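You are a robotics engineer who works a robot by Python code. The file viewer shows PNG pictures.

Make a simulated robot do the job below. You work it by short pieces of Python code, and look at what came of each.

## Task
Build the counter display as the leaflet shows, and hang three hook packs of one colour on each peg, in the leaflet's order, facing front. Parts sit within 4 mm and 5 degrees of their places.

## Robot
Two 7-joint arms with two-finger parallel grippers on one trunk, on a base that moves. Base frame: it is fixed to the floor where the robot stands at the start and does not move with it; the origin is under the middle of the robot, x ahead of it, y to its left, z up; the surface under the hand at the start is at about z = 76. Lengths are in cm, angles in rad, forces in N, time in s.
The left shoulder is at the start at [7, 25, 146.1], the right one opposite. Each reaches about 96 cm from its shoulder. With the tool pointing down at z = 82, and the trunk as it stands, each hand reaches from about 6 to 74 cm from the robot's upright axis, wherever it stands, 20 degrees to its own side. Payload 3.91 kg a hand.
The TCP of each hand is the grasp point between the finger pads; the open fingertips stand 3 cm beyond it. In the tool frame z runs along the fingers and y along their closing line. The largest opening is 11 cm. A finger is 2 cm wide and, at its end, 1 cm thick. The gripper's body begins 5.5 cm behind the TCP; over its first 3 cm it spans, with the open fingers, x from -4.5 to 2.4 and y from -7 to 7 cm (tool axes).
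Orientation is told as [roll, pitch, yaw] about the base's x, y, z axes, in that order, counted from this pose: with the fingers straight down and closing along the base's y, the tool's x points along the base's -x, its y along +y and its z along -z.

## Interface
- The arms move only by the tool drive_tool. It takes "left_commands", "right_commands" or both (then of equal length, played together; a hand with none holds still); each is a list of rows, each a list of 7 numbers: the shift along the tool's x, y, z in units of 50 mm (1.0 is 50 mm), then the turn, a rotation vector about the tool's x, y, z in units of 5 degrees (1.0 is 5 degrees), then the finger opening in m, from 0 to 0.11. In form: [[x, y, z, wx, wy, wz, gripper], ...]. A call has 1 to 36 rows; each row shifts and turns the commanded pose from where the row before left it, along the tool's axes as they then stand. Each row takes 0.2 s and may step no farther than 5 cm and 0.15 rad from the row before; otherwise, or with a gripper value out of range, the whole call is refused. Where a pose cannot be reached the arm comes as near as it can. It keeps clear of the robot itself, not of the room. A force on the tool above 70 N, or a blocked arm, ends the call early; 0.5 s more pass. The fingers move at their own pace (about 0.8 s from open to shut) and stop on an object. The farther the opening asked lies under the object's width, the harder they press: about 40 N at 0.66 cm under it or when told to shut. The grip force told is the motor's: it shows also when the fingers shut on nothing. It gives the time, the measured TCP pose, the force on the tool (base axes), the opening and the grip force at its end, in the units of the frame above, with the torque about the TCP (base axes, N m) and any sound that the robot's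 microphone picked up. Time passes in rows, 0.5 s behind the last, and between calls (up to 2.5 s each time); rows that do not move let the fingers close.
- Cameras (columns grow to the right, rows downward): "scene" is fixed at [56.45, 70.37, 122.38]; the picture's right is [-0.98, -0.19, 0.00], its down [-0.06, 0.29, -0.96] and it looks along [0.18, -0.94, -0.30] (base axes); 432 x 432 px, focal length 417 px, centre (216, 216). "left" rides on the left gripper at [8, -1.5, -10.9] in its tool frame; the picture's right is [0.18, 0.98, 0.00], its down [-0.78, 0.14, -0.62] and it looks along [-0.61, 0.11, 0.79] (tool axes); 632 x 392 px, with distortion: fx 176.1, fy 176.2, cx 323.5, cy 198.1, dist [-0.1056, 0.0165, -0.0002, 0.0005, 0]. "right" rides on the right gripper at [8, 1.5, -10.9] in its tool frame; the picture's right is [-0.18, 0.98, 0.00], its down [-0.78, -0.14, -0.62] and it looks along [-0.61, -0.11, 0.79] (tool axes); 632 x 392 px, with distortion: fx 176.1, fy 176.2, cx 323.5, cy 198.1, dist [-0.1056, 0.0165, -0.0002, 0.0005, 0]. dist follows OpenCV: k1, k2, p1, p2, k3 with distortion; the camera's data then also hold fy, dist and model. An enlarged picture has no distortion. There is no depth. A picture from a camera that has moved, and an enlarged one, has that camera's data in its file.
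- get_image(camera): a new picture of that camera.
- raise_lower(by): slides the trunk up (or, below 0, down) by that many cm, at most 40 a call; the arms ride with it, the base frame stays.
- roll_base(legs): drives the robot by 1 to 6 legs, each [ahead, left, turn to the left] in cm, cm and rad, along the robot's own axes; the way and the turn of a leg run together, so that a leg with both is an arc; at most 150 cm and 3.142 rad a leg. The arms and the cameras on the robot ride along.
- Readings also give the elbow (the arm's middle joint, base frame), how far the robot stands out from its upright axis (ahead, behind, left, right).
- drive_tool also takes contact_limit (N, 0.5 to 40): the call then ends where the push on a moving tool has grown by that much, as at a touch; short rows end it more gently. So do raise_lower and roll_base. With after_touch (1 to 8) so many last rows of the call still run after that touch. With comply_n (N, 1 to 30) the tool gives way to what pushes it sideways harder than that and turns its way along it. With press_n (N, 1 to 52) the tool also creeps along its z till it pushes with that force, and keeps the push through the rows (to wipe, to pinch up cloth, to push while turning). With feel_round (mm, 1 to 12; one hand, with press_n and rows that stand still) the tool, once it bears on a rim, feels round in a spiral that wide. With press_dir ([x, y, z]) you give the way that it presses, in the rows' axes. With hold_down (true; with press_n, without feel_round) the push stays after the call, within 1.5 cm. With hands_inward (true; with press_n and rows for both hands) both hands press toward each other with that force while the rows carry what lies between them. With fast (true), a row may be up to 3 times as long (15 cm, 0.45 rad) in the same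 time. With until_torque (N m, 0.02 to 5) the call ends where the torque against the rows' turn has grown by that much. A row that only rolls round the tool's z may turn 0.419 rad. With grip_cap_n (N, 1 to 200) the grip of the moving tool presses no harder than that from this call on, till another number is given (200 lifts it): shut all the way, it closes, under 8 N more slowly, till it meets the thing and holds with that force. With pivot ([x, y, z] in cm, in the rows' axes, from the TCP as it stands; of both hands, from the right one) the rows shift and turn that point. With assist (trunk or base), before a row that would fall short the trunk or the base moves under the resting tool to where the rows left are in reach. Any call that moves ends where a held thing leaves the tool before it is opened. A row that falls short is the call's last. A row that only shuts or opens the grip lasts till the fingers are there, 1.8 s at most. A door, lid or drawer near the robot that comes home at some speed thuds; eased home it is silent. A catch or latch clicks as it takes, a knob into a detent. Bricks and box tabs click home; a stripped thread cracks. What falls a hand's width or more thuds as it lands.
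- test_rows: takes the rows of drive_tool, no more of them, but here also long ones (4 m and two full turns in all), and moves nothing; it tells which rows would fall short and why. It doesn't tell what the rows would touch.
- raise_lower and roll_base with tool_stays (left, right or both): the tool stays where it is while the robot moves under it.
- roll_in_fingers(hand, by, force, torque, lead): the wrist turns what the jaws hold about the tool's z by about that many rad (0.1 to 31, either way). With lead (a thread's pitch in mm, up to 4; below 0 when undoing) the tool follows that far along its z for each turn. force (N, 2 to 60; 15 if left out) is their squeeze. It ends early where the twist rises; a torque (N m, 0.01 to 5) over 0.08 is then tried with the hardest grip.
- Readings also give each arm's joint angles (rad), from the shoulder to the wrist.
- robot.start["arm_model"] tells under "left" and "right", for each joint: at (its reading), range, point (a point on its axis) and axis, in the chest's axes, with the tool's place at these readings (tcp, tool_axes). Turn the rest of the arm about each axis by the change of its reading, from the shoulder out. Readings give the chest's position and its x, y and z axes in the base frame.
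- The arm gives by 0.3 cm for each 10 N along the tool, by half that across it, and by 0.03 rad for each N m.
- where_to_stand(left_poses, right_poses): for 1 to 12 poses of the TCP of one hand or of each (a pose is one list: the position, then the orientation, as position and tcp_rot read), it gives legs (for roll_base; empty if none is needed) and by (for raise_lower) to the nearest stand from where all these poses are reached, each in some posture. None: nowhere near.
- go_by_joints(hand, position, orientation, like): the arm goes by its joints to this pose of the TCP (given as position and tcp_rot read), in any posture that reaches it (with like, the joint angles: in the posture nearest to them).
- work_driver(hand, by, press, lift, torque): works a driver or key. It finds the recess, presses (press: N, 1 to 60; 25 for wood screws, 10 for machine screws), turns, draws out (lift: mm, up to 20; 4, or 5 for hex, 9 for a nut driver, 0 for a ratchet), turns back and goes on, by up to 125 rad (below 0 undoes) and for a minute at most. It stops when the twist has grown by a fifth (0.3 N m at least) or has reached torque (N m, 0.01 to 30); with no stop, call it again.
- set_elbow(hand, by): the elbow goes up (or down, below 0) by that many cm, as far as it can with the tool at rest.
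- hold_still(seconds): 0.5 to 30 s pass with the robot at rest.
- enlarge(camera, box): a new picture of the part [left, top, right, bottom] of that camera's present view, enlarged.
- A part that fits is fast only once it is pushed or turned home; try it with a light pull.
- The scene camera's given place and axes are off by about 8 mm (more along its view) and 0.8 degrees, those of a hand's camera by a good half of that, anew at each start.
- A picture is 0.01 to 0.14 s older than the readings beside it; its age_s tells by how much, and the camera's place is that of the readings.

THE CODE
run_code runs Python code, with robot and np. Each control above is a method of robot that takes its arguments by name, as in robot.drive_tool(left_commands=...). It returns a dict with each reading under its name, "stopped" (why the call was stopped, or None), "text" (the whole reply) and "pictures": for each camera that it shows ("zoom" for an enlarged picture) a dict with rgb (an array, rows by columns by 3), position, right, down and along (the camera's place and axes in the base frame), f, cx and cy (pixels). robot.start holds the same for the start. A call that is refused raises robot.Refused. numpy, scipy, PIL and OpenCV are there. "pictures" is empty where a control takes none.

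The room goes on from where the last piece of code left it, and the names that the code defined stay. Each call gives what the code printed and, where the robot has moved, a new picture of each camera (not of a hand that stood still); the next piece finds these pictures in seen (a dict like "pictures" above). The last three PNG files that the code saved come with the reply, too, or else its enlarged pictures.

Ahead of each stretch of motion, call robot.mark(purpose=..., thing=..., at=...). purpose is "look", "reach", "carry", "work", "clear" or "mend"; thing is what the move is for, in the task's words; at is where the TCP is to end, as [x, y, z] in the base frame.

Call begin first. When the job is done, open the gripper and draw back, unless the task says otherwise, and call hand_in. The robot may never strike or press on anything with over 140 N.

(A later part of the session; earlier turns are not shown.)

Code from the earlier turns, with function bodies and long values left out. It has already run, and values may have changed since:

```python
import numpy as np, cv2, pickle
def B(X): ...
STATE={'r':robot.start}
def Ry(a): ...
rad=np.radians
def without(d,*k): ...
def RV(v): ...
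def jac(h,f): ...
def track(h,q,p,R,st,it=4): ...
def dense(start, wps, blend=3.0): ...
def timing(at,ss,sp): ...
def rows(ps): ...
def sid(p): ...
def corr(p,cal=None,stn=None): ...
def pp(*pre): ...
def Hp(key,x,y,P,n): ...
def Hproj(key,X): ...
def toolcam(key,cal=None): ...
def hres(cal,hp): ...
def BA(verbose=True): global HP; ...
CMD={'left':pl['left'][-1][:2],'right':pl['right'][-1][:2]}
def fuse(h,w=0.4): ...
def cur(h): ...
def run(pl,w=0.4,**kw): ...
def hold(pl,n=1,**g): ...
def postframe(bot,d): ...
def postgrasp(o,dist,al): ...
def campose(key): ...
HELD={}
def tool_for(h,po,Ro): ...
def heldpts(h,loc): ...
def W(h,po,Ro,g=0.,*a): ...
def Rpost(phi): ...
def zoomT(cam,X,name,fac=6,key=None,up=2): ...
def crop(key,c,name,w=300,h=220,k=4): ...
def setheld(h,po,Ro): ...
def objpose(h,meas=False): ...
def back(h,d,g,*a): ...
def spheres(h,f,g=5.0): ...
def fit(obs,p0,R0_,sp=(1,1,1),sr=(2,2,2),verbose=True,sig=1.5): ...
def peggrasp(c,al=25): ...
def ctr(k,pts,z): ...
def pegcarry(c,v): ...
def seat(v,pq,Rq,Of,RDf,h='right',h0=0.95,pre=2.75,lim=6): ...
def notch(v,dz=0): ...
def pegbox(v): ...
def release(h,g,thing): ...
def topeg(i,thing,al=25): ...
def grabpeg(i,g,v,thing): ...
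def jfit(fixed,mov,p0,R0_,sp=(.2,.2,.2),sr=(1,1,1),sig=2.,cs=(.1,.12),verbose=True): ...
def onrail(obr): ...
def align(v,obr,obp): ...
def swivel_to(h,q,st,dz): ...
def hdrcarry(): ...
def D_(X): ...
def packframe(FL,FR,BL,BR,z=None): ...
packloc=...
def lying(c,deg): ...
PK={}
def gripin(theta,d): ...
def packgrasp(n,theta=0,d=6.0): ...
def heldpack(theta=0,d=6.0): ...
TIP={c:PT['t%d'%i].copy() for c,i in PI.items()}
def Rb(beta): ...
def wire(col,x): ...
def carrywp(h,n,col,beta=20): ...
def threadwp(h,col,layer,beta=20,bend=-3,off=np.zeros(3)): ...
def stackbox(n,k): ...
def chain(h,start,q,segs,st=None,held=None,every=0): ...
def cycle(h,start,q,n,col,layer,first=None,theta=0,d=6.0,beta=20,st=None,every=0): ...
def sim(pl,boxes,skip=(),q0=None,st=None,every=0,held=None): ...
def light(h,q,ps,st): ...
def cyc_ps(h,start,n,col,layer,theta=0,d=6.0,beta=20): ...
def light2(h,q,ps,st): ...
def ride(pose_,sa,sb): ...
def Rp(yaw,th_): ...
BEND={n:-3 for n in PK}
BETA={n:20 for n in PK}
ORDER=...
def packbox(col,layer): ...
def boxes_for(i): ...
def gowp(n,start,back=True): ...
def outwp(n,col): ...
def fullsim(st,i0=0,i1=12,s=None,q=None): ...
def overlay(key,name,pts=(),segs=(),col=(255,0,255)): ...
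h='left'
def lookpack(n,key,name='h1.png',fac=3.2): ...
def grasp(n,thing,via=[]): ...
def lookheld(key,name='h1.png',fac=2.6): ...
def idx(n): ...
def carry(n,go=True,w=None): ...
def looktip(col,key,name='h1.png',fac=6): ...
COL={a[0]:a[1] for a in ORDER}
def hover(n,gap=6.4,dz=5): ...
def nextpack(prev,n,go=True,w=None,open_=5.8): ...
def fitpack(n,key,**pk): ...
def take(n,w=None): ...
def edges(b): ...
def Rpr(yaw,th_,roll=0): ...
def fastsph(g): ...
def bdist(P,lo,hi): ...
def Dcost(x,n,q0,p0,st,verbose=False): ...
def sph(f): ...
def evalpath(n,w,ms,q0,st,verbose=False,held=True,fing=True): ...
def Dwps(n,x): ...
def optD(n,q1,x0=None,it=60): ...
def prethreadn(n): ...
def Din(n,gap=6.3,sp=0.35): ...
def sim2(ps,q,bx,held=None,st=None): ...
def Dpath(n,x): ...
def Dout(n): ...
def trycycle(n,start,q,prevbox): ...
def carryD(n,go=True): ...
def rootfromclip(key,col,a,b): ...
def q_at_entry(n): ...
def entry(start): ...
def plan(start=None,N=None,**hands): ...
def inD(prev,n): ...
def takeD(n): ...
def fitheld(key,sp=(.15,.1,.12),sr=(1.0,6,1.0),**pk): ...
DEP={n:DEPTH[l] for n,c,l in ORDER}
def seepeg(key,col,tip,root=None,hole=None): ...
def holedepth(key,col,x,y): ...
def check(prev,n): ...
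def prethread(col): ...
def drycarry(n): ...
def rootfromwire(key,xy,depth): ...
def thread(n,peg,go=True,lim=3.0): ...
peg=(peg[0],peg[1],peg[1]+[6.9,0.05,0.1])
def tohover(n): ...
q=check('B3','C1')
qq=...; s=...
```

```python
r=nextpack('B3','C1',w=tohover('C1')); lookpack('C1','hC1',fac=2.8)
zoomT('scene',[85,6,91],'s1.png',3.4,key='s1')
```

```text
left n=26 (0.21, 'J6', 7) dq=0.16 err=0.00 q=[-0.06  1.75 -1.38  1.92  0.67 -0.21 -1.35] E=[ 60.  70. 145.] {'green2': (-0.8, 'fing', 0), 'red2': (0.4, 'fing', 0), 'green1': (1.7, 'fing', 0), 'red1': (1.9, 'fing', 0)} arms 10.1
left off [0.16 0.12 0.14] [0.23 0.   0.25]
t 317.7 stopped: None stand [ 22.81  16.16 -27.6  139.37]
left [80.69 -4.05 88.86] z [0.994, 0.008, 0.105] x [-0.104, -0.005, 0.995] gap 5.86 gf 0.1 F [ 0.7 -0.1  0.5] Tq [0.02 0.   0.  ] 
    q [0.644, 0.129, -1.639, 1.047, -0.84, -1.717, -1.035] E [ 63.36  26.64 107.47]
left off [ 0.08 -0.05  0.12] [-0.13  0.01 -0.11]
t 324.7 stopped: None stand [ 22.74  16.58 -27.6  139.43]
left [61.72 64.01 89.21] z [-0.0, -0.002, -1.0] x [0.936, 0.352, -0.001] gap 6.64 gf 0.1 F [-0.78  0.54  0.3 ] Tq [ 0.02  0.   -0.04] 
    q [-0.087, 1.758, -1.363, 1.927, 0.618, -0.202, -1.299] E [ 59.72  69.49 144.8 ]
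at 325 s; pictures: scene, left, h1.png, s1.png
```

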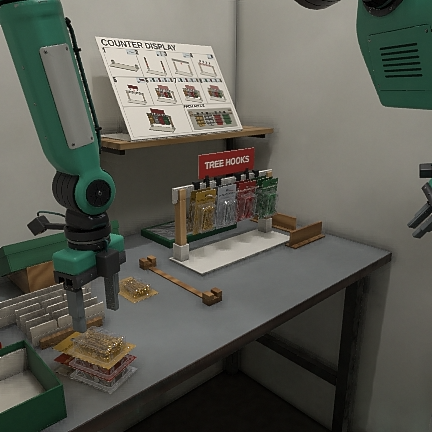

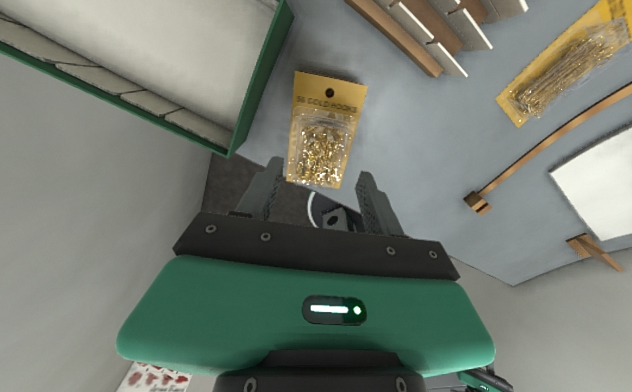

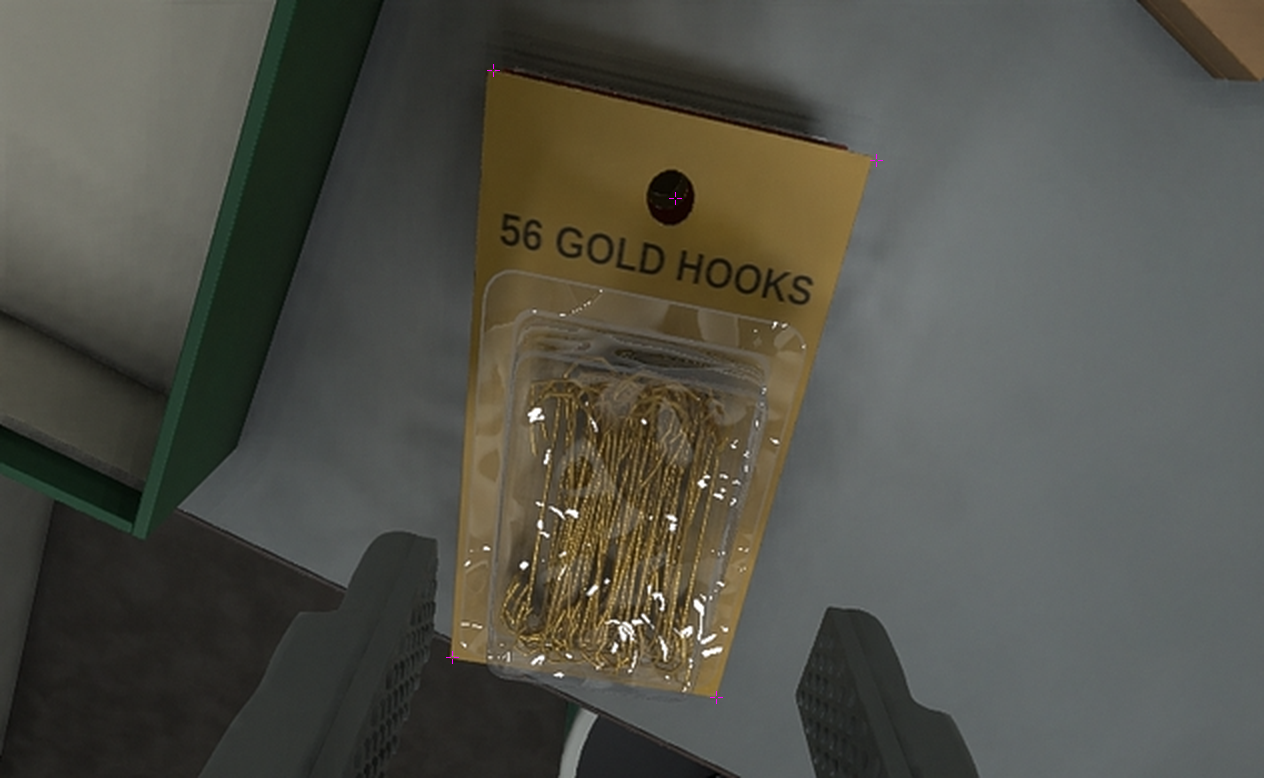

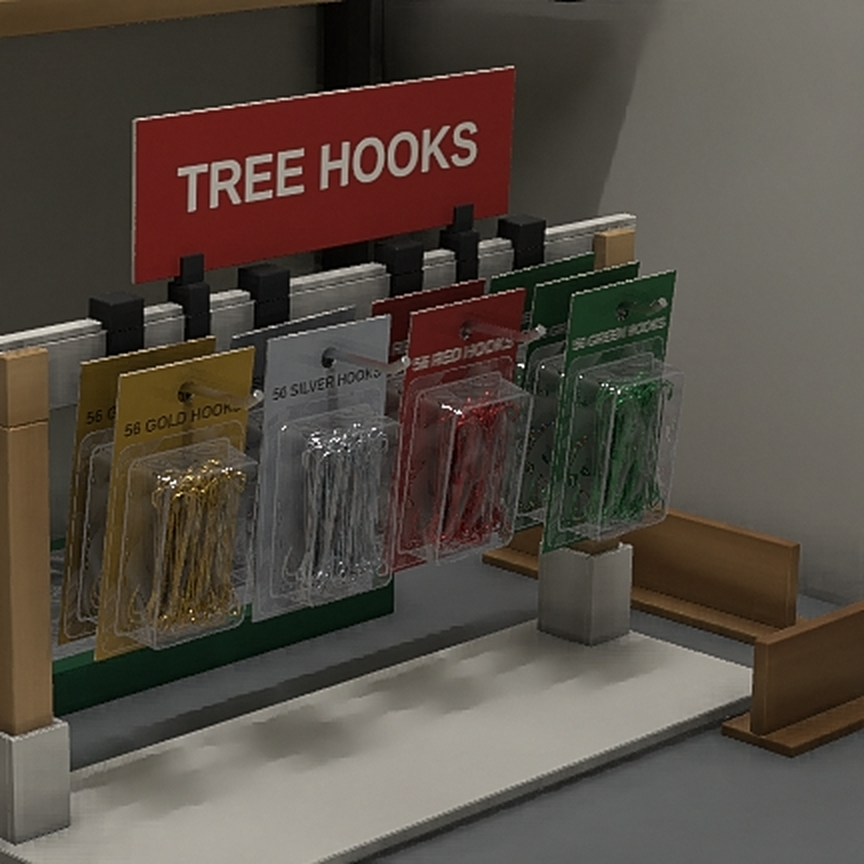

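```python
print(holedepth('s1','green',623,309))
fitpack('C1','hC1',TL=(488,69),TR=(871,157),BL=(453,657),BR=(716,696),H=(671,197))
def carrywp(h,n,col,beta=20):
    c,Rk=PK[n]; pt=prethread(col); up={'C1':2.8,'C2':3.2,'C3':4.0}.get(n,2.5)
    return [W(h,c+[0,0,up],Rk,0,0.5,2),W(h,pt+[-3.5,0,0.3],Rb(beta+8),0,1,3),W(h,pt,Rb(beta),0,0.4)]
drycarry('C1')
r=take('C1')
```

```text
(np.float64(6.37), array([83.37, -4.29, 95.05]))
fit [67.24 66.26 80.73] d [-0.02  0.09 -0.03] [-0.02 -0.05  0.39] sd [0.01 0.02 0.06] [0.42 0.34 0.13] res [0, 1, 1, -1, -1, 0, 0, 0, 0, 0]
C1 [67.03 66.41 80.65] 21.227080997921323
n 20 (0.27, 4, 9) dq 0.20 j6 0.22 [ 0.38  0.77 -1.43  1.93 -0.67 -1.63 -1.2 ] [ 63.  54. 112.] {'h-C': (0.3, 0), 'C': (0.6, 'fing', 0), 'h-w1': (0.7, 19), 'h-box': (1.9, 0), 'h-gold2': (2.1, 19), 'h-silver2': (2.3, 19)}
left off [0.05 0.09 0.06] [-0.15  0.07  0.14]
t 327.9 stopped: None stand [ 22.73  16.59 -27.6  139.43]
left [61.49 64.33 84.04] z [-0.001, -0.003, -1.0] x [0.931, 0.364, -0.002] gap 6.6 gf 0.0 F [0.84 0.38 0.3 ] Tq [-0.02 -0.02  0.  ] 
    q [-0.094, 1.627, -1.358, 1.799, 0.607, -0.208, -1.304] E [ 59.82  70.08 139.7 ]
left off [ 0.12  0.06 -0.1 ] [-0.02 -0.03  0.11]
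t 329.3 stopped: None stand [ 22.72  16.58 -27.6  139.43]
left [61.58 64.32 83.89] z [0.0, -0.001, -1.0] x [0.931, 0.364, 0.0] gap 4.94 gf 11.8 F [-0.78  1.04  0.  ] Tq [0.   0.01 0.  ] 
    q [-0.093, 1.627, -1.358, 1.803, 0.602, -0.211, -1.297] E [ 59.82  70.08 139.7 ]
left n=20 (0.27, 'J4', 10) dq=0.20 err=0.00 q=[ 0.39  0.77 -1.43  1.93 -0.67 -1.63 -1.2 ] E=[ 63.  54. 112.] {'held-C': (-0.0, 0), 'C': (0.2, 'fing', 0), 'held-box': (1.9, 1)} arms 19.8
left off [0.06 0.09 0.03] [-0.04  0.56  0.07]
t 334.2 stopped: None stand [ 22.86  16.42 -27.6  139.42]
left [75.29 19.74 91.81] z [0.936, 0.005, -0.351] x [0.351, 0.002, 0.936] gap 4.9 gf 10.7 F [-0.14  1.02 -1.  ] Tq [0.01 0.01 0.  ] 
    q [0.419, 0.789, -1.482, 1.943, -0.644, -1.658, -1.171] E [ 64.19  53.2  112.47]
hole px [635.4 525.3] tip px [598.55 534.38] hole [80.51 19.77 96.26]
at 334 s; pictures: scene, left, h1.png
```

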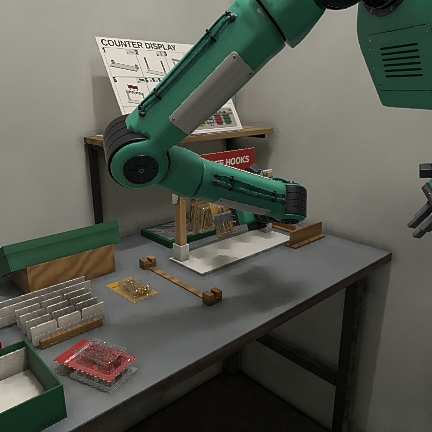

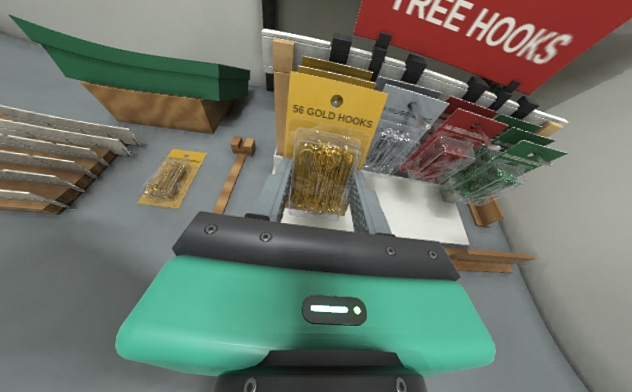

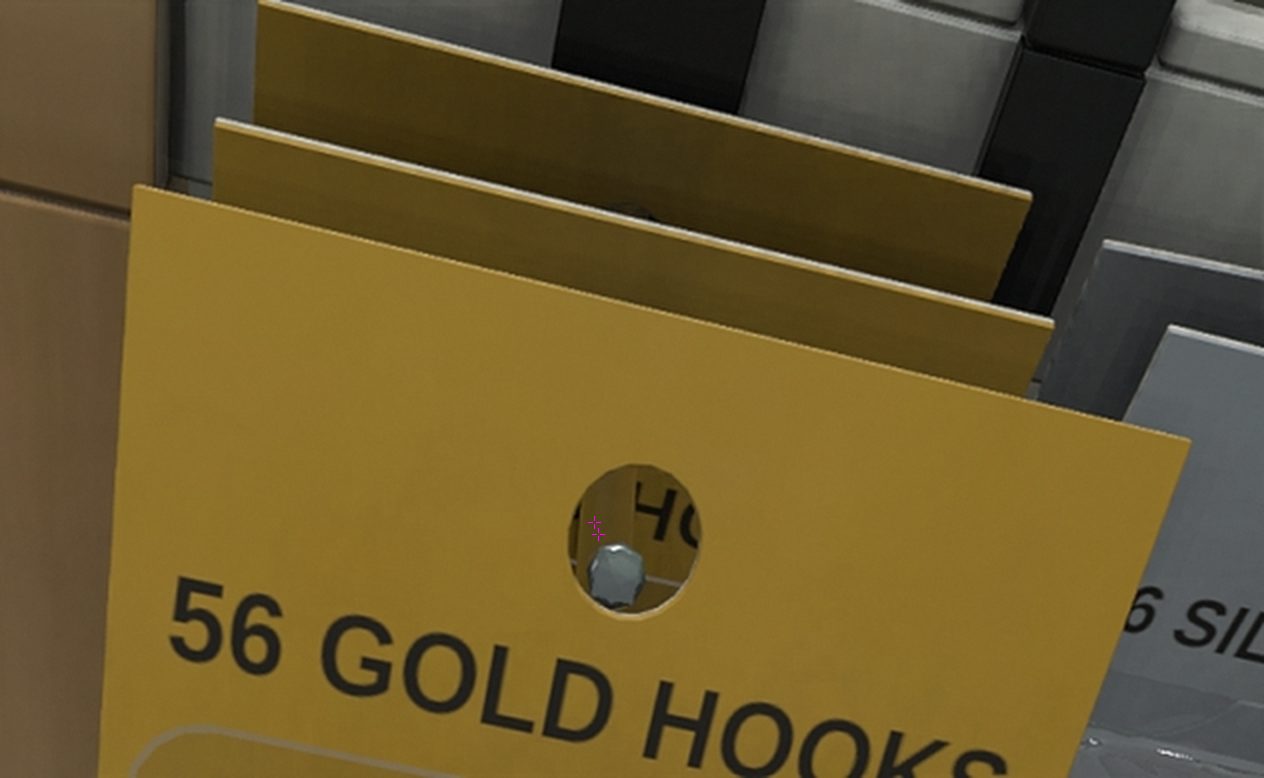

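```python
peg=seepeg('tC1','gold',(616,576),None,(634,541)); peg=(peg[0],peg[1],peg[1]+[6.9,0.05,0.12])
r=thread('C1',peg); looktip('gold','eC1',fac=3)
```

```text
hole d [-0.09  0.01  0.  ]
meas tip [81.21 19.52 95.5 ] [ 0.06 -0.2  -0.3 ] root [88.84 19.53 95.2 ] [ 0.06 -0.2  -0.3 ] cmd-meas [-0.08  0.15  0.04]
tip [81.13 19.67 95.54] knee [81.85 19.67 95.02] root [88.76 19.66 95.28] hole now [80.41 19.68 96.19]
n 15 (0.28, 6, 14) dq 0.05 j6 1.61 [ 0.44  0.65 -1.55  1.51 -1.03 -1.73 -0.96] [ 63.  49. 109.] {'silver2': (0.3, 'fing', 14), 'silver1': (2.1, 'fing', 14)}
[[80.41 80.66 80.97 81.33 81.68 81.93 82.06 82.2  82.33 82.44 82.54 82.63 82.7  82.77 82.83 82.86]
 [19.68 19.68 19.67 19.67 19.67 19.67 19.67 19.67 19.68 19.68 19.68 19.68 19.68 19.68 19.68 19.68]
 [96.19 95.91 95.62 95.39 95.16 95.02 95.02 95.01 94.99 94.97 94.96 94.96 94.95 94.93 94.89 94.87]]
left off [-0.27  0.02 -0.12] [ 0.08 -0.18  0.07]
t 337.6 stopped: None stand [ 22.85  16.4  -27.6  139.37]
left [79.89 19.7  88.53] z [0.994, 0.005, 0.108] x [-0.108, -0.002, 0.994] gap 4.9 gf 10.8 F [-0.28 -0.46  1.1 ] Tq [-0.01 -0.07 -0.01] 
    q [0.435, 0.653, -1.557, 1.52, -1.031, -1.74, -0.96] E [ 63.79  48.78 109.31]
hole px [610.27 476.98] tip px [636.19 394.24] hole [82.57 19.69 94.76]
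at 338 s; pictures: scene, left, h1.png
```

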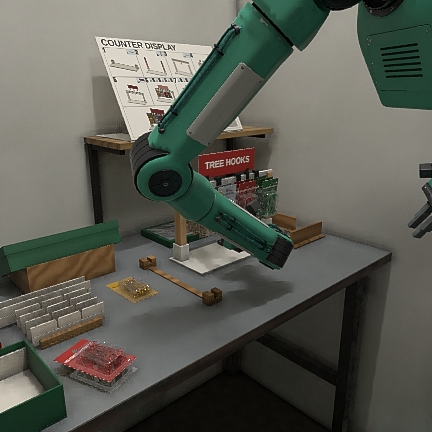

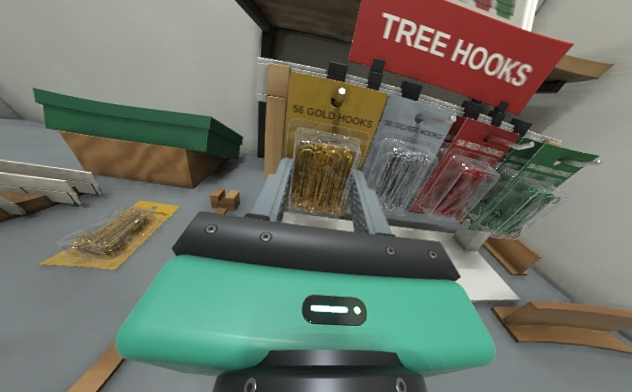

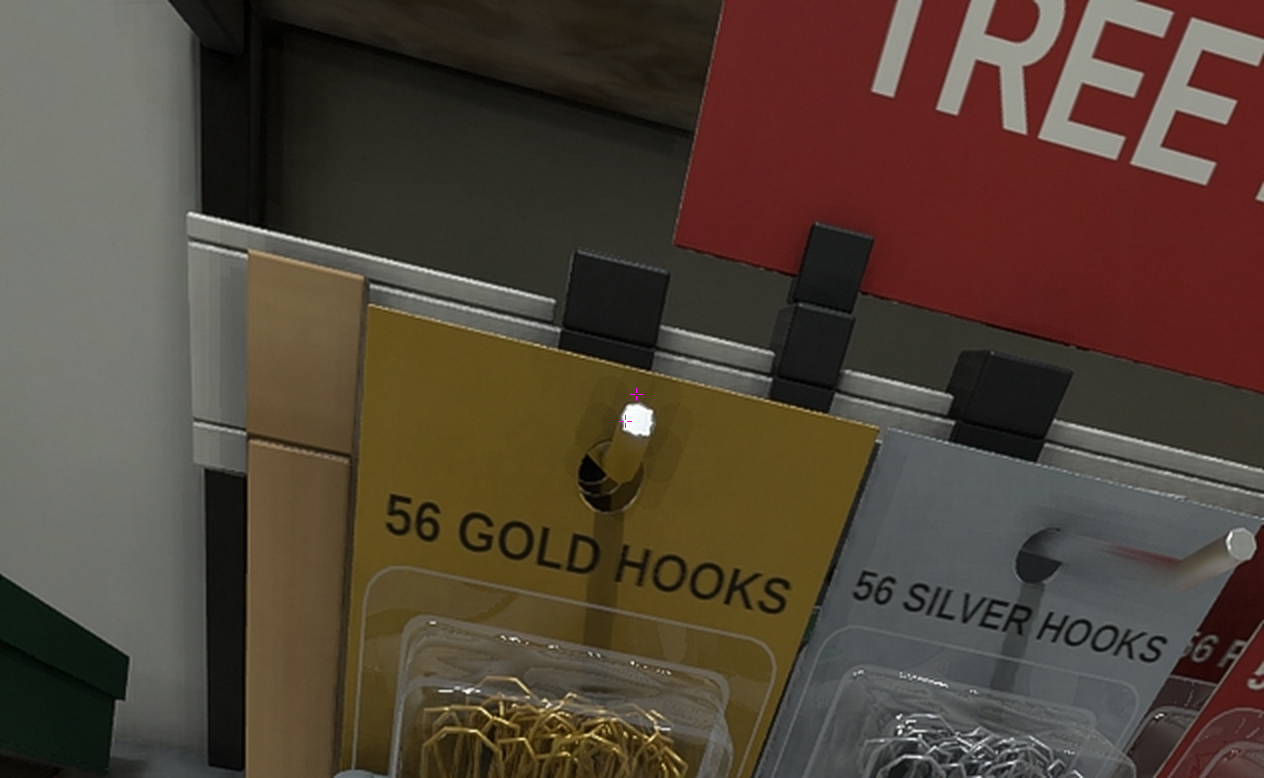

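```python
for k,z in (('C2',78.43),('C3',76.13)): PK[k]=lying([67.2,66.28,z],21.0)
check('C1','C2')
r=nextpack('C1','C2',w=tohover('C2')); lookpack('C2','hC2',fac=2.8)
zoomT('scene',[85,8,91],'s1.png',3.4,key='s1')
```

```text
n 19 (0.22, 6, 2) dq 0.22 j6 0.22 [-0.02  1.69 -1.42  1.87  0.66 -0.22 -1.35] [ 59.  71. 142.] {'gold2': (-0.1, 'fing', 0), 'silver2': (0.4, 'fing', 0), 'gold1': (2.3, 'fing', 0)}
left n=19 (0.22, 'J6', 3) dq=0.22 err=0.00 q=[-0.02  1.69 -1.41  1.87  0.66 -0.22 -1.35] E=[ 59.  71. 142.] {'gold2': (-0.5, 'fing', 0), 'silver2': (0.6, 'fing', 0)} arms 23.1
left off [-0.26  0.08 -0.12] [ 0.08 -0.18  0.07]
t 338.3 stopped: None stand [ 22.86  16.41 -27.6  139.37]
left [79.9  19.76 88.53] z [0.994, 0.005, 0.108] x [-0.108, -0.002, 0.994] gap 5.84 gf 0.1 F [ 0.72 -0.46  0.2 ] Tq [0.   0.01 0.01] 
    q [0.435, 0.654, -1.557, 1.522, -1.03, -1.74, -0.96] E [ 63.79  48.78 109.31]
left off [-0.09 -0.1  -0.17] [0.01 0.13 0.08]
t 343.1 stopped: None stand [ 22.86  16.51 -27.6  139.5 ]
left [61.51 64.03 86.59] z [-0.002, 0.0, -1.0] x [0.933, 0.36, -0.002] gap 6.43 gf 0.0 F [-0.12 -0.34  0.2 ] Tq [ 0.01 -0.01  0.02] 
    q [-0.084, 1.691, -1.365, 1.869, 0.595, -0.216, -1.279] E [ 59.82  70.08 142.06]
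at 343 s; pictures: scene, left, h1.png, s1.png
```

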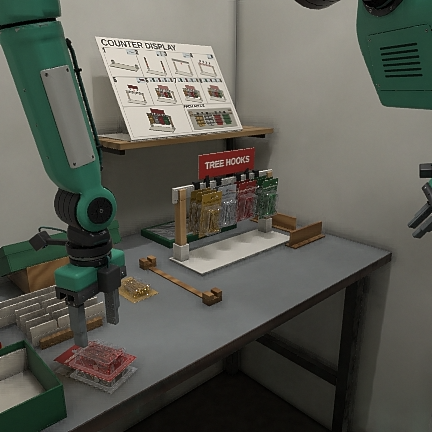

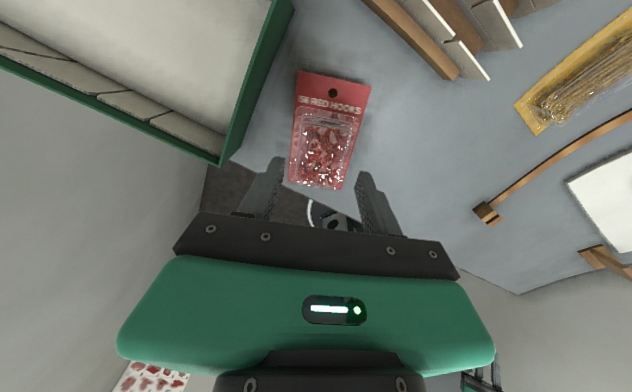

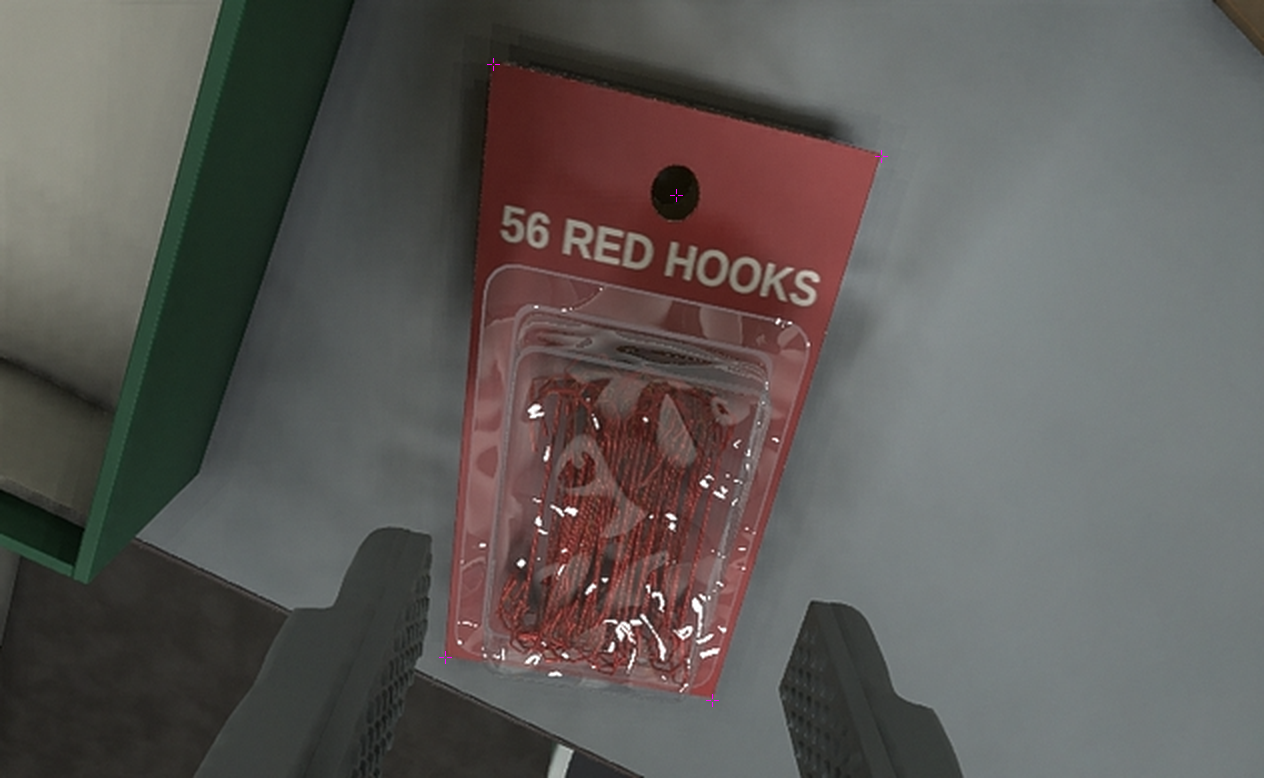

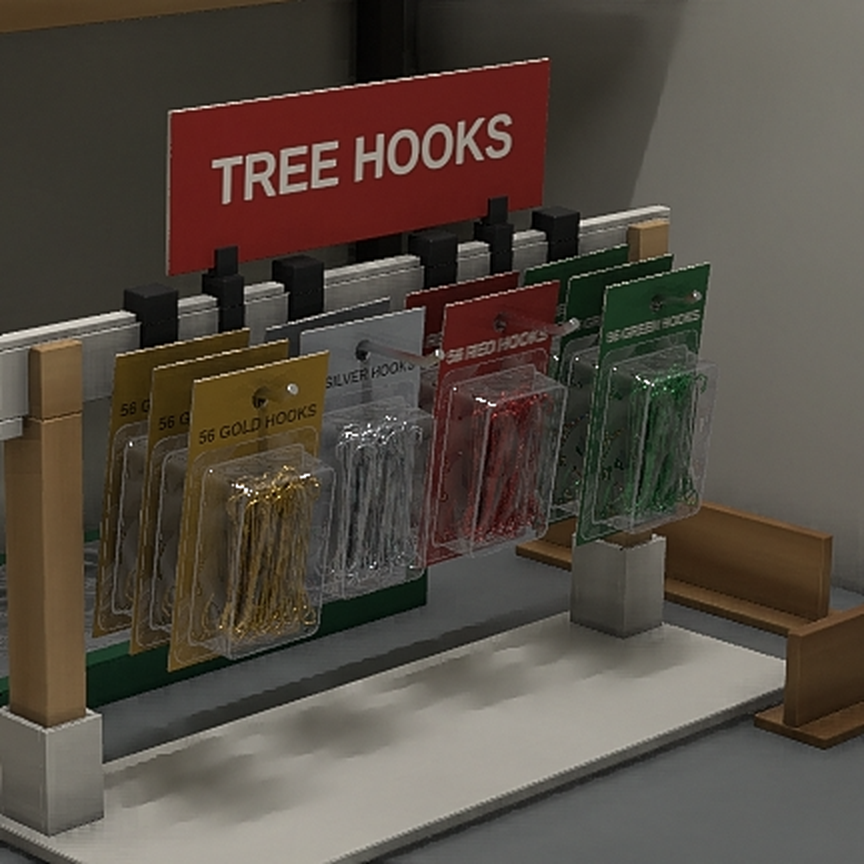

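```python
print(holedepth('s1','gold',260,396))
fitpack('C2','hC2',TL=(492,62),TR=(881,154),BL=(446,655),BR=(713,696),H=(675,193))
TIP['red'][2]=95.72; TIP['silver'][2]=95.68
drycarry('C2')
r=take('C2')
```

```text
(np.float64(6.88), array([82.77, 19.7 , 95.06]))
fit [67.22 66.31 78.41] d [ 0.02  0.03 -0.02] [ 0.17 -0.35  0.12] sd [0.01 0.02 0.06] [0.42 0.34 0.13] res [0, 0, -1, 0, 0, 0, 0, 1, 0, 0]
C2 [67.07 66.26 78.5 ] 21.06262373264417
n 24 (0.25, 6, 18) dq 0.17 j6 0.23 [ 0.52  0.4  -1.44  1.67 -0.6  -1.7  -1.31] [ 64.  39. 107.] {'h-C': (0.5, 0), 'h-w3': (0.6, 23), 'C': (0.7, 'fing', 0), 'h-green3': (1.0, 23), 'h-box': (2.0, 0), 'h-red2': (2.1, 23), 'green3': (2.2, 'fing', 23), 'h-green2': (2.3, 23), 'h-silver2': (2.3, 23)}
left off [-0.06  0.15 -0.19] [0.01 0.13 0.02]
t 345.5 stopped: None stand [ 22.87  16.52 -27.6  139.5 ]
left [61.42 64.25 81.64] z [-0.002, 0.0, -1.0] x [0.933, 0.36, -0.002] gap 6.43 gf 0.0 F [-0.16 -0.12  0.  ] Tq [-0.   -0.03  0.01] 
    q [-0.094, 1.567, -1.353, 1.751, 0.597, -0.223, -1.307] E [ 59.41  70.22 137.42]
left off [-0.11 -0.08  0.15] [0.12 0.14 0.01]
t 347.0 stopped: None stand [ 22.86  16.51 -27.6  139.5 ]
left [61.35 64.05 81.94] z [-0.003, 0.002, -1.0] x [0.933, 0.36, -0.002] gap 4.96 gf 10.3 F [0.44 0.08 0.4 ] Tq [ 0.01 -0.03  0.03] 
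    q [-0.094, 1.569, -1.353, 1.754, 0.588, -0.225, -1.299] E [ 59.41  70.22 137.42]
left n=24 (0.24, 'J6', 20) dq=0.17 err=0.00 q=[ 0.53  0.4  -1.45  1.67 -0.6  -1.7  -1.3 ] E=[ 64.  39. 107.] {'held-C': (0.1, 0), 'C': (0.3, 'fing', 0), 'held-green3': (1.0, 24)} arms 11.2
left off [-0.18 -0.05 -0.04] [-0.16 -0.07 -0.02]
t 352.9 stopped: None stand [ 22.93  16.34 -27.6  139.37]
left [75.08  3.6  91.66] z [0.94, 0.002, -0.341] x [0.341, 0.004, 0.94] gap 4.96 gf 9.5 F [-0.62 -0.34 -0.5 ] Tq [-0.01 -0.01 -0.02] 
    q [0.559, 0.422, -1.499, 1.689, -0.567, -1.73, -1.272] E [ 65.08  38.6  107.81]
hole px [595.44 498.97] tip px [574.23 505.9 ] hole [80.26  3.63 96.17]
at 353 s; pictures: scene, left, h1.png
```

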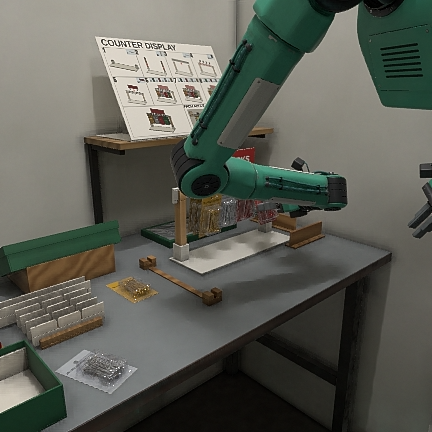

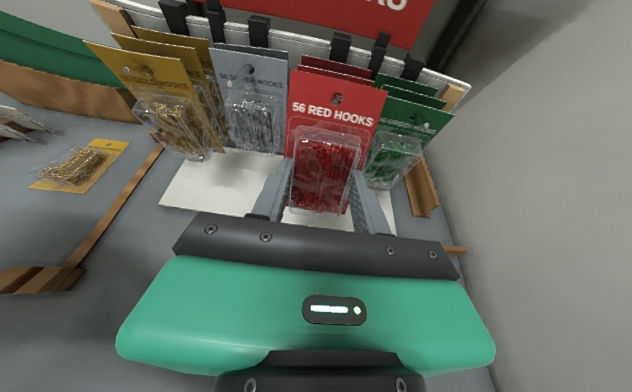

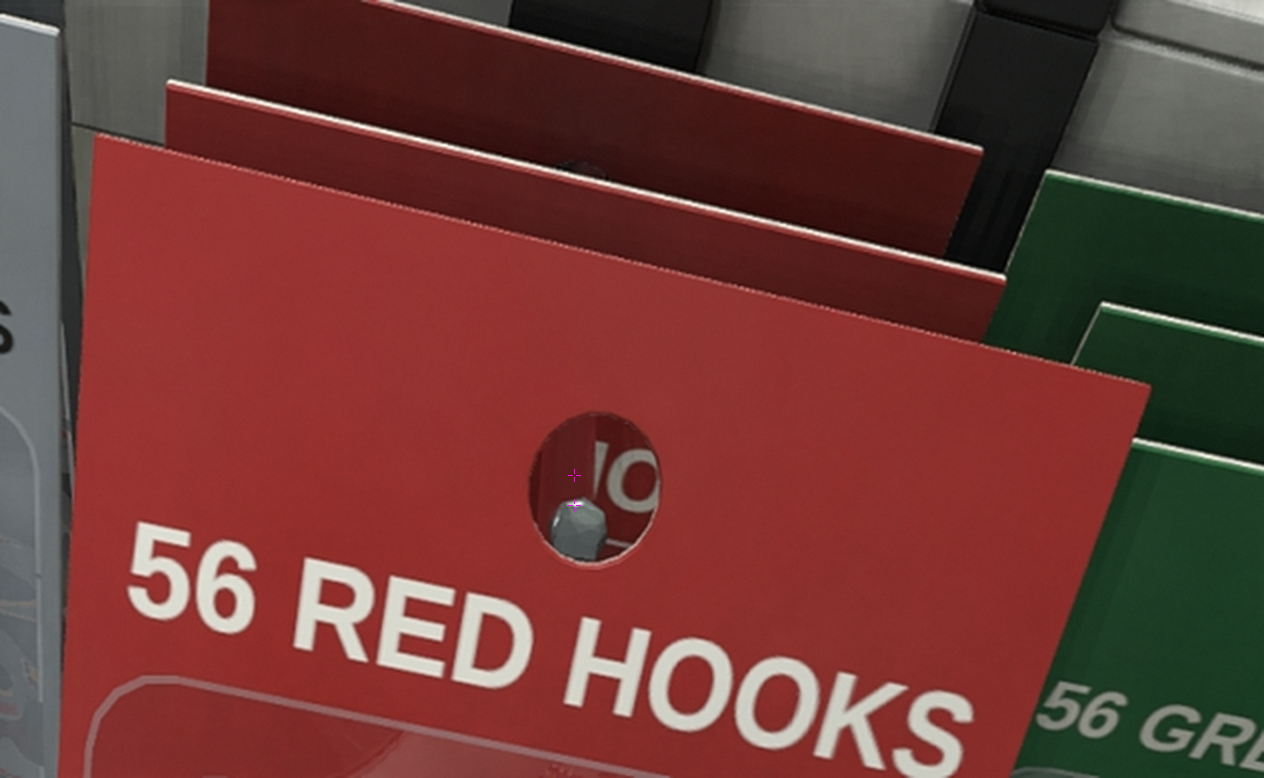

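```python
DEP['C2']=6.7
peg=seepeg('tC2','red',(579,530),None,(595,489)); peg=(peg[0],peg[1],peg[1]+[6.9,0.05,0.12])
r=thread('C2',peg); looktip('red','eC2',fac=3)
```

```text
hole d [ 0.06 -0.02  0.  ]
meas tip [81.13  3.65 95.58] [-0.05 -0.07 -0.14] root [88.8   3.66 95.36] [-0.05 -0.07 -0.14] cmd-meas [ 0.07 -0.02 -0.05]
tip [81.2   3.63 95.54] knee [81.92  3.63 95.02] root [88.87  3.67 95.33] hole now [80.41  3.67 96.25]
n 15 (0.27, 6, 13) dq 0.05 j6 1.68 [ 0.58  0.3  -1.62  1.24 -0.91 -1.74 -1.03] [ 64.  34. 107.] {'green3': (-0.1, 'fing', 14), 'green2': (0.2, 'fing', 13), 'silver2': (0.3, 'fing', 14), 'green1': (2.0, 'fing', 14), 'silver1': (2.1, 'fing', 14)}
[[80.41 80.68 80.99 81.35 81.71 81.99 82.13 82.28 82.42 82.54 82.65 82.74 82.82 82.89 82.95 82.98]
 [ 3.67  3.65  3.63  3.63  3.63  3.63  3.63  3.64  3.64  3.64  3.64  3.64  3.64  3.64  3.64  3.64]
 [96.25 95.96 95.66 95.42 95.19 95.02 95.02 95.01 94.99 94.97 94.96 94.96 94.95 94.93 94.89 94.86]]
left off [0.15 0.12 0.16] [0.09 0.23 0.07]
t 356.3 stopped: None stand [ 22.93  16.31 -27.6  139.37]
left [80.46  3.73 88.65] z [0.995, 0.005, 0.101] x [-0.101, -0.002, 0.995] gap 4.96 gf 10.6 F [0.96 0.22 0.6 ] Tq [ 0.01 -0.04 -0.01] 
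    q [0.576, 0.314, -1.604, 1.257, -0.918, -1.74, -1.045] E [ 64.35  34.35 107.01]
hole px [625.65 494.98] tip px [640.02 423.91] hole [83.16  3.75 95.01]
at 356 s; pictures: scene, left, h1.png
```

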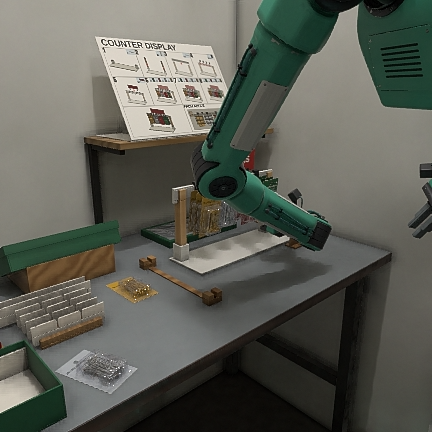

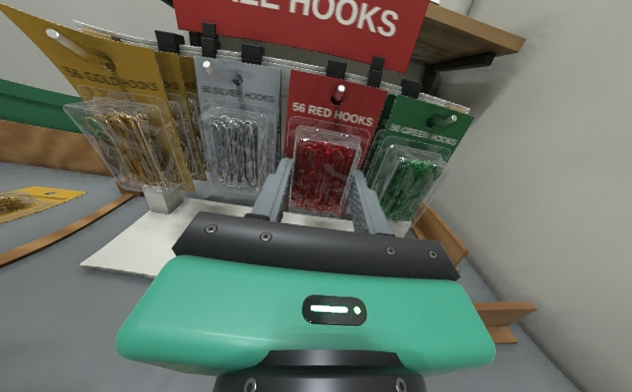

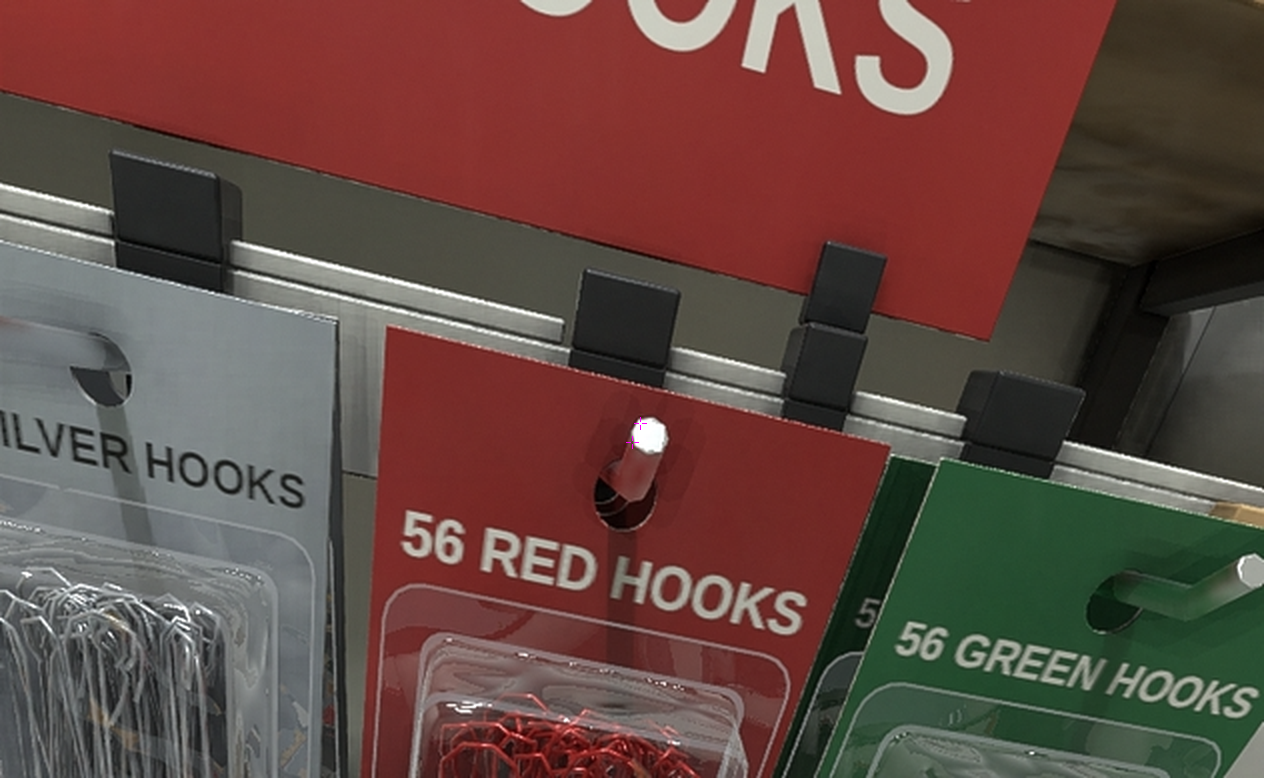

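```python
check('C2','C3')
r=nextpack('C2','C3',w=tohover('C3')); lookpack('C3','hC3',fac=2.8)
zoomT('scene',[85,8,91],'s1.png',3.4,key='s1')
```

```text
n 24 (0.21, 6, 2) dq 0.18 j6 0.23 [ 0.07  1.63 -1.5   1.81  0.66 -0.23 -1.37] [ 59.  71. 140.] {'red2': (-0.2, 'fing', 0), 'green3': (0.2, 'fing', 0), 'green2': (0.3, 'fing', 0), 'silver2': (0.4, 'fing', 0), 'red1': (2.2, 'fing', 0), 'green1': (2.4, 'fing', 0), 'silver1': (2.4, 'fing', 0)}
left n=24 (0.21, 'J6', 3) dq=0.18 err=0.00 q=[ 0.07  1.63 -1.5   1.81  0.66 -0.23 -1.37] E=[ 59.  71. 140.] {'red2': (-0.6, 'fing', 0), 'green3': (0.1, 'fing', 0), 'green2': (0.5, 'fing', 0), 'silver2': (0.6, 'fing', 0), 'red1': (1.9, 'fing', 0)} arms 13.4
left off [ 0.09 -0.01 -0.01] [-0.22 -0.12 -0.11]
t 356.9 stopped: None stand [ 22.93  16.31 -27.6  139.37]
left [80.4   3.6  88.48] z [0.994, 0.002, 0.107] x [-0.107, 0.004, 0.994] gap 5.84 gf 0.0 F [0.12 0.34 0.4 ] Tq [-0.02 -0.04 -0.01] 
    q [0.574, 0.311, -1.604, 1.248, -0.922, -1.742, -1.035] E [ 64.01  34.35 106.77]
left off [0.15 0.01 0.01] [ 0.14 -0.37  0.08]
t 362.2 stopped: None stand [ 22.87  16.5  -27.6  139.41]
left [61.75 64.14 84.47] z [0.007, 0.003, -1.0] x [0.933, 0.36, 0.007] gap 6.33 gf 0.1 F [ 1.4 -0.7 -0.2] Tq [ 0.02 -0.04  0.  ] 
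    q [0.044, 1.635, -1.482, 1.817, 0.592, -0.225, -1.297] E [ 59.54  70.23 140.  ]
at 362 s; pictures: scene, left, h1.png, s1.png
```

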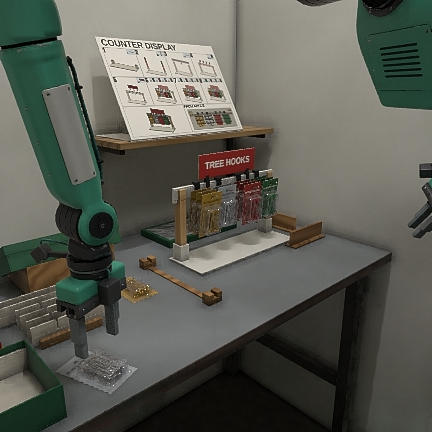

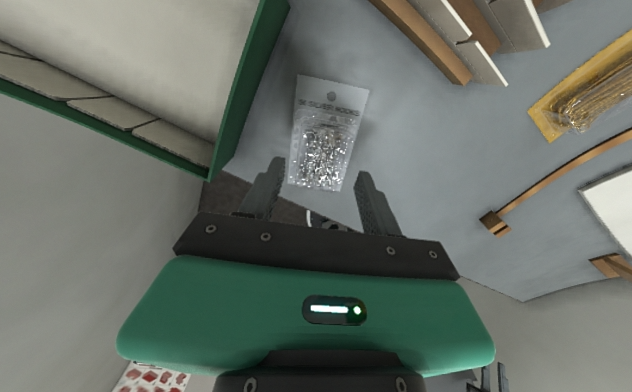

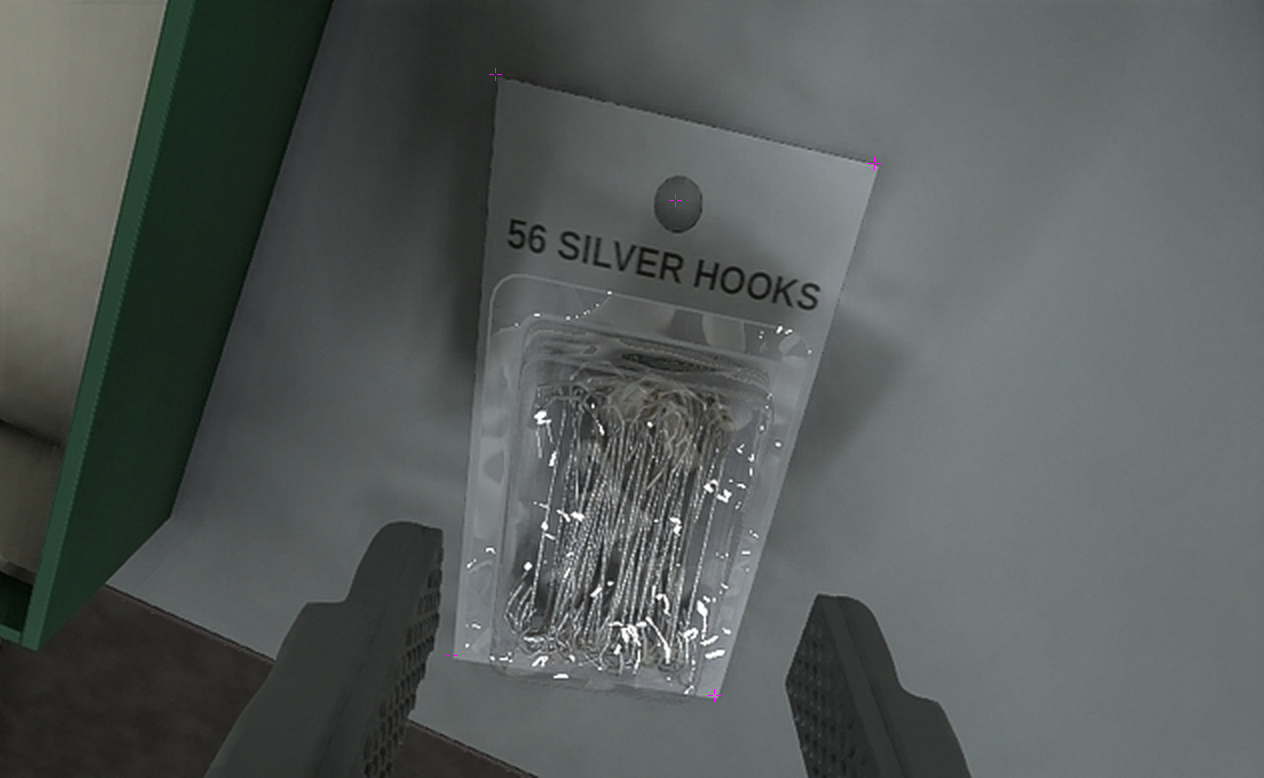

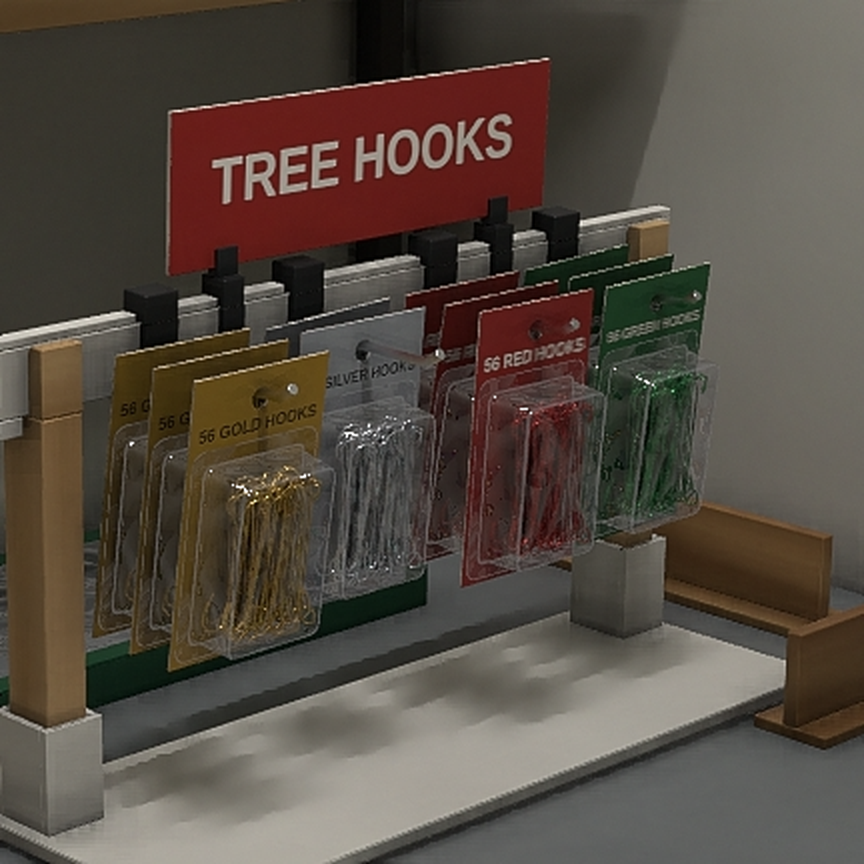

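```python
print(holedepth('s1','red',537,329))
fitpack('C3','hC3',TL=(498,77),TR=(879,166),BL=(454,658),BR=(717,698),H=(678,204))
TIP['silver'][2]=95.6
drycarry('C3')
r=take('C3')
```

```text
(np.float64(6.61), array([83.09,  3.7 , 95.1 ]))
fit [67.19 66.21 76.2 ] d [-0.01 -0.07  0.07] [ 0.01 -0.06  0.06] sd [0.01 0.02 0.06] [0.42 0.34 0.13] res [1, 0, -1, 0, 0, 0, 0, 0, 0, 0]
C3 [66.87 66.22 76.05] 21.097497729751474
n 23 (0.27, 6, 18) dq 0.17 j6 0.22 [ 0.48  0.59 -1.47  1.82 -0.62 -1.69 -1.25] [ 64.  46. 109.] {'h-table': (0.3, 0), 'table': (0.6, 'fing', 0), 'h-w2': (0.6, 22), 'h-gold3': (1.0, 22), 'h-red3': (1.0, 22), 'h-divid': (2.0, 5), 'h-silver2': (2.0, 22), 'gold3': (2.1, 'fing', 22), 'red3': (2.1, 'fing', 22), 'h-box': (2.1, 0), 'h-gold2': (2.2, 22), 'h-red2': (2.3, 22)}
left off [ 0.01 -0.03 -0.05] [-0.21 -0.08 -0.19]
t 365.1 stopped: None stand [ 22.87  16.5  -27.6  139.41]
left [61.28 64.03 79.33] z [0.001, -0.004, -1.0] x [0.934, 0.357, 0.0] gap 6.33 gf 0.1 F [ 0.7  0.4 -0.2] Tq [ 0.01  0.02 -0.03] 
    q [0.023, 1.51, -1.475, 1.688, 0.585, -0.209, -1.304] E [ 59.41  70.24 135.07]
left off [ 0.13 -0.1   0.03] [-0.02 -0.13 -0.15]
t 366.5 stopped: None stand [ 22.86  16.5  -27.6  139.41]
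left [61.4  63.95 79.4 ] z [0.003, -0.001, -1.0] x [0.934, 0.357, 0.002] gap 4.95 gf 9.3 F [0.36 0.02 0.3 ] Tq [ 0.02 -0.01  0.02] 
    q [0.023, 1.51, -1.471, 1.691, 0.578, -0.218, -1.297] E [ 59.41  70.24 135.07]
left n=23 (0.27, 'J6', 19) dq=0.17 err=0.00 q=[ 0.48  0.59 -1.47  1.82 -0.62 -1.69 -1.25] E=[ 64.  46. 109.] {'held-table': (-0.1, 0), 'table': (0.2, 'fing', 0), 'held-gold3': (1.0, 23), 'held-red3': (1.0, 23)} arms 14.6
left off [0.03 0.   0.09] [-0.04  0.1  -0.16]
t 372.2 stopped: None stand [ 22.84  16.33 -27.6  139.31]
left [75.29 11.69 91.67] z [0.939, 0.001, -0.344] x [0.344, 0.001, 0.939] gap 4.95 gf 9.5 F [ 0.52 -0.86 -0.6 ] Tq [ 0.02 -0.02  0.01] 
    q [0.506, 0.607, -1.51, 1.834, -0.599, -1.714, -1.225] E [ 65.27  46.12 109.64]
hole px [580.75 513.93] tip px [572.84 540.12] hole [80.48 11.7  96.16]
at 372 s; pictures: scene, left, h1.png
```

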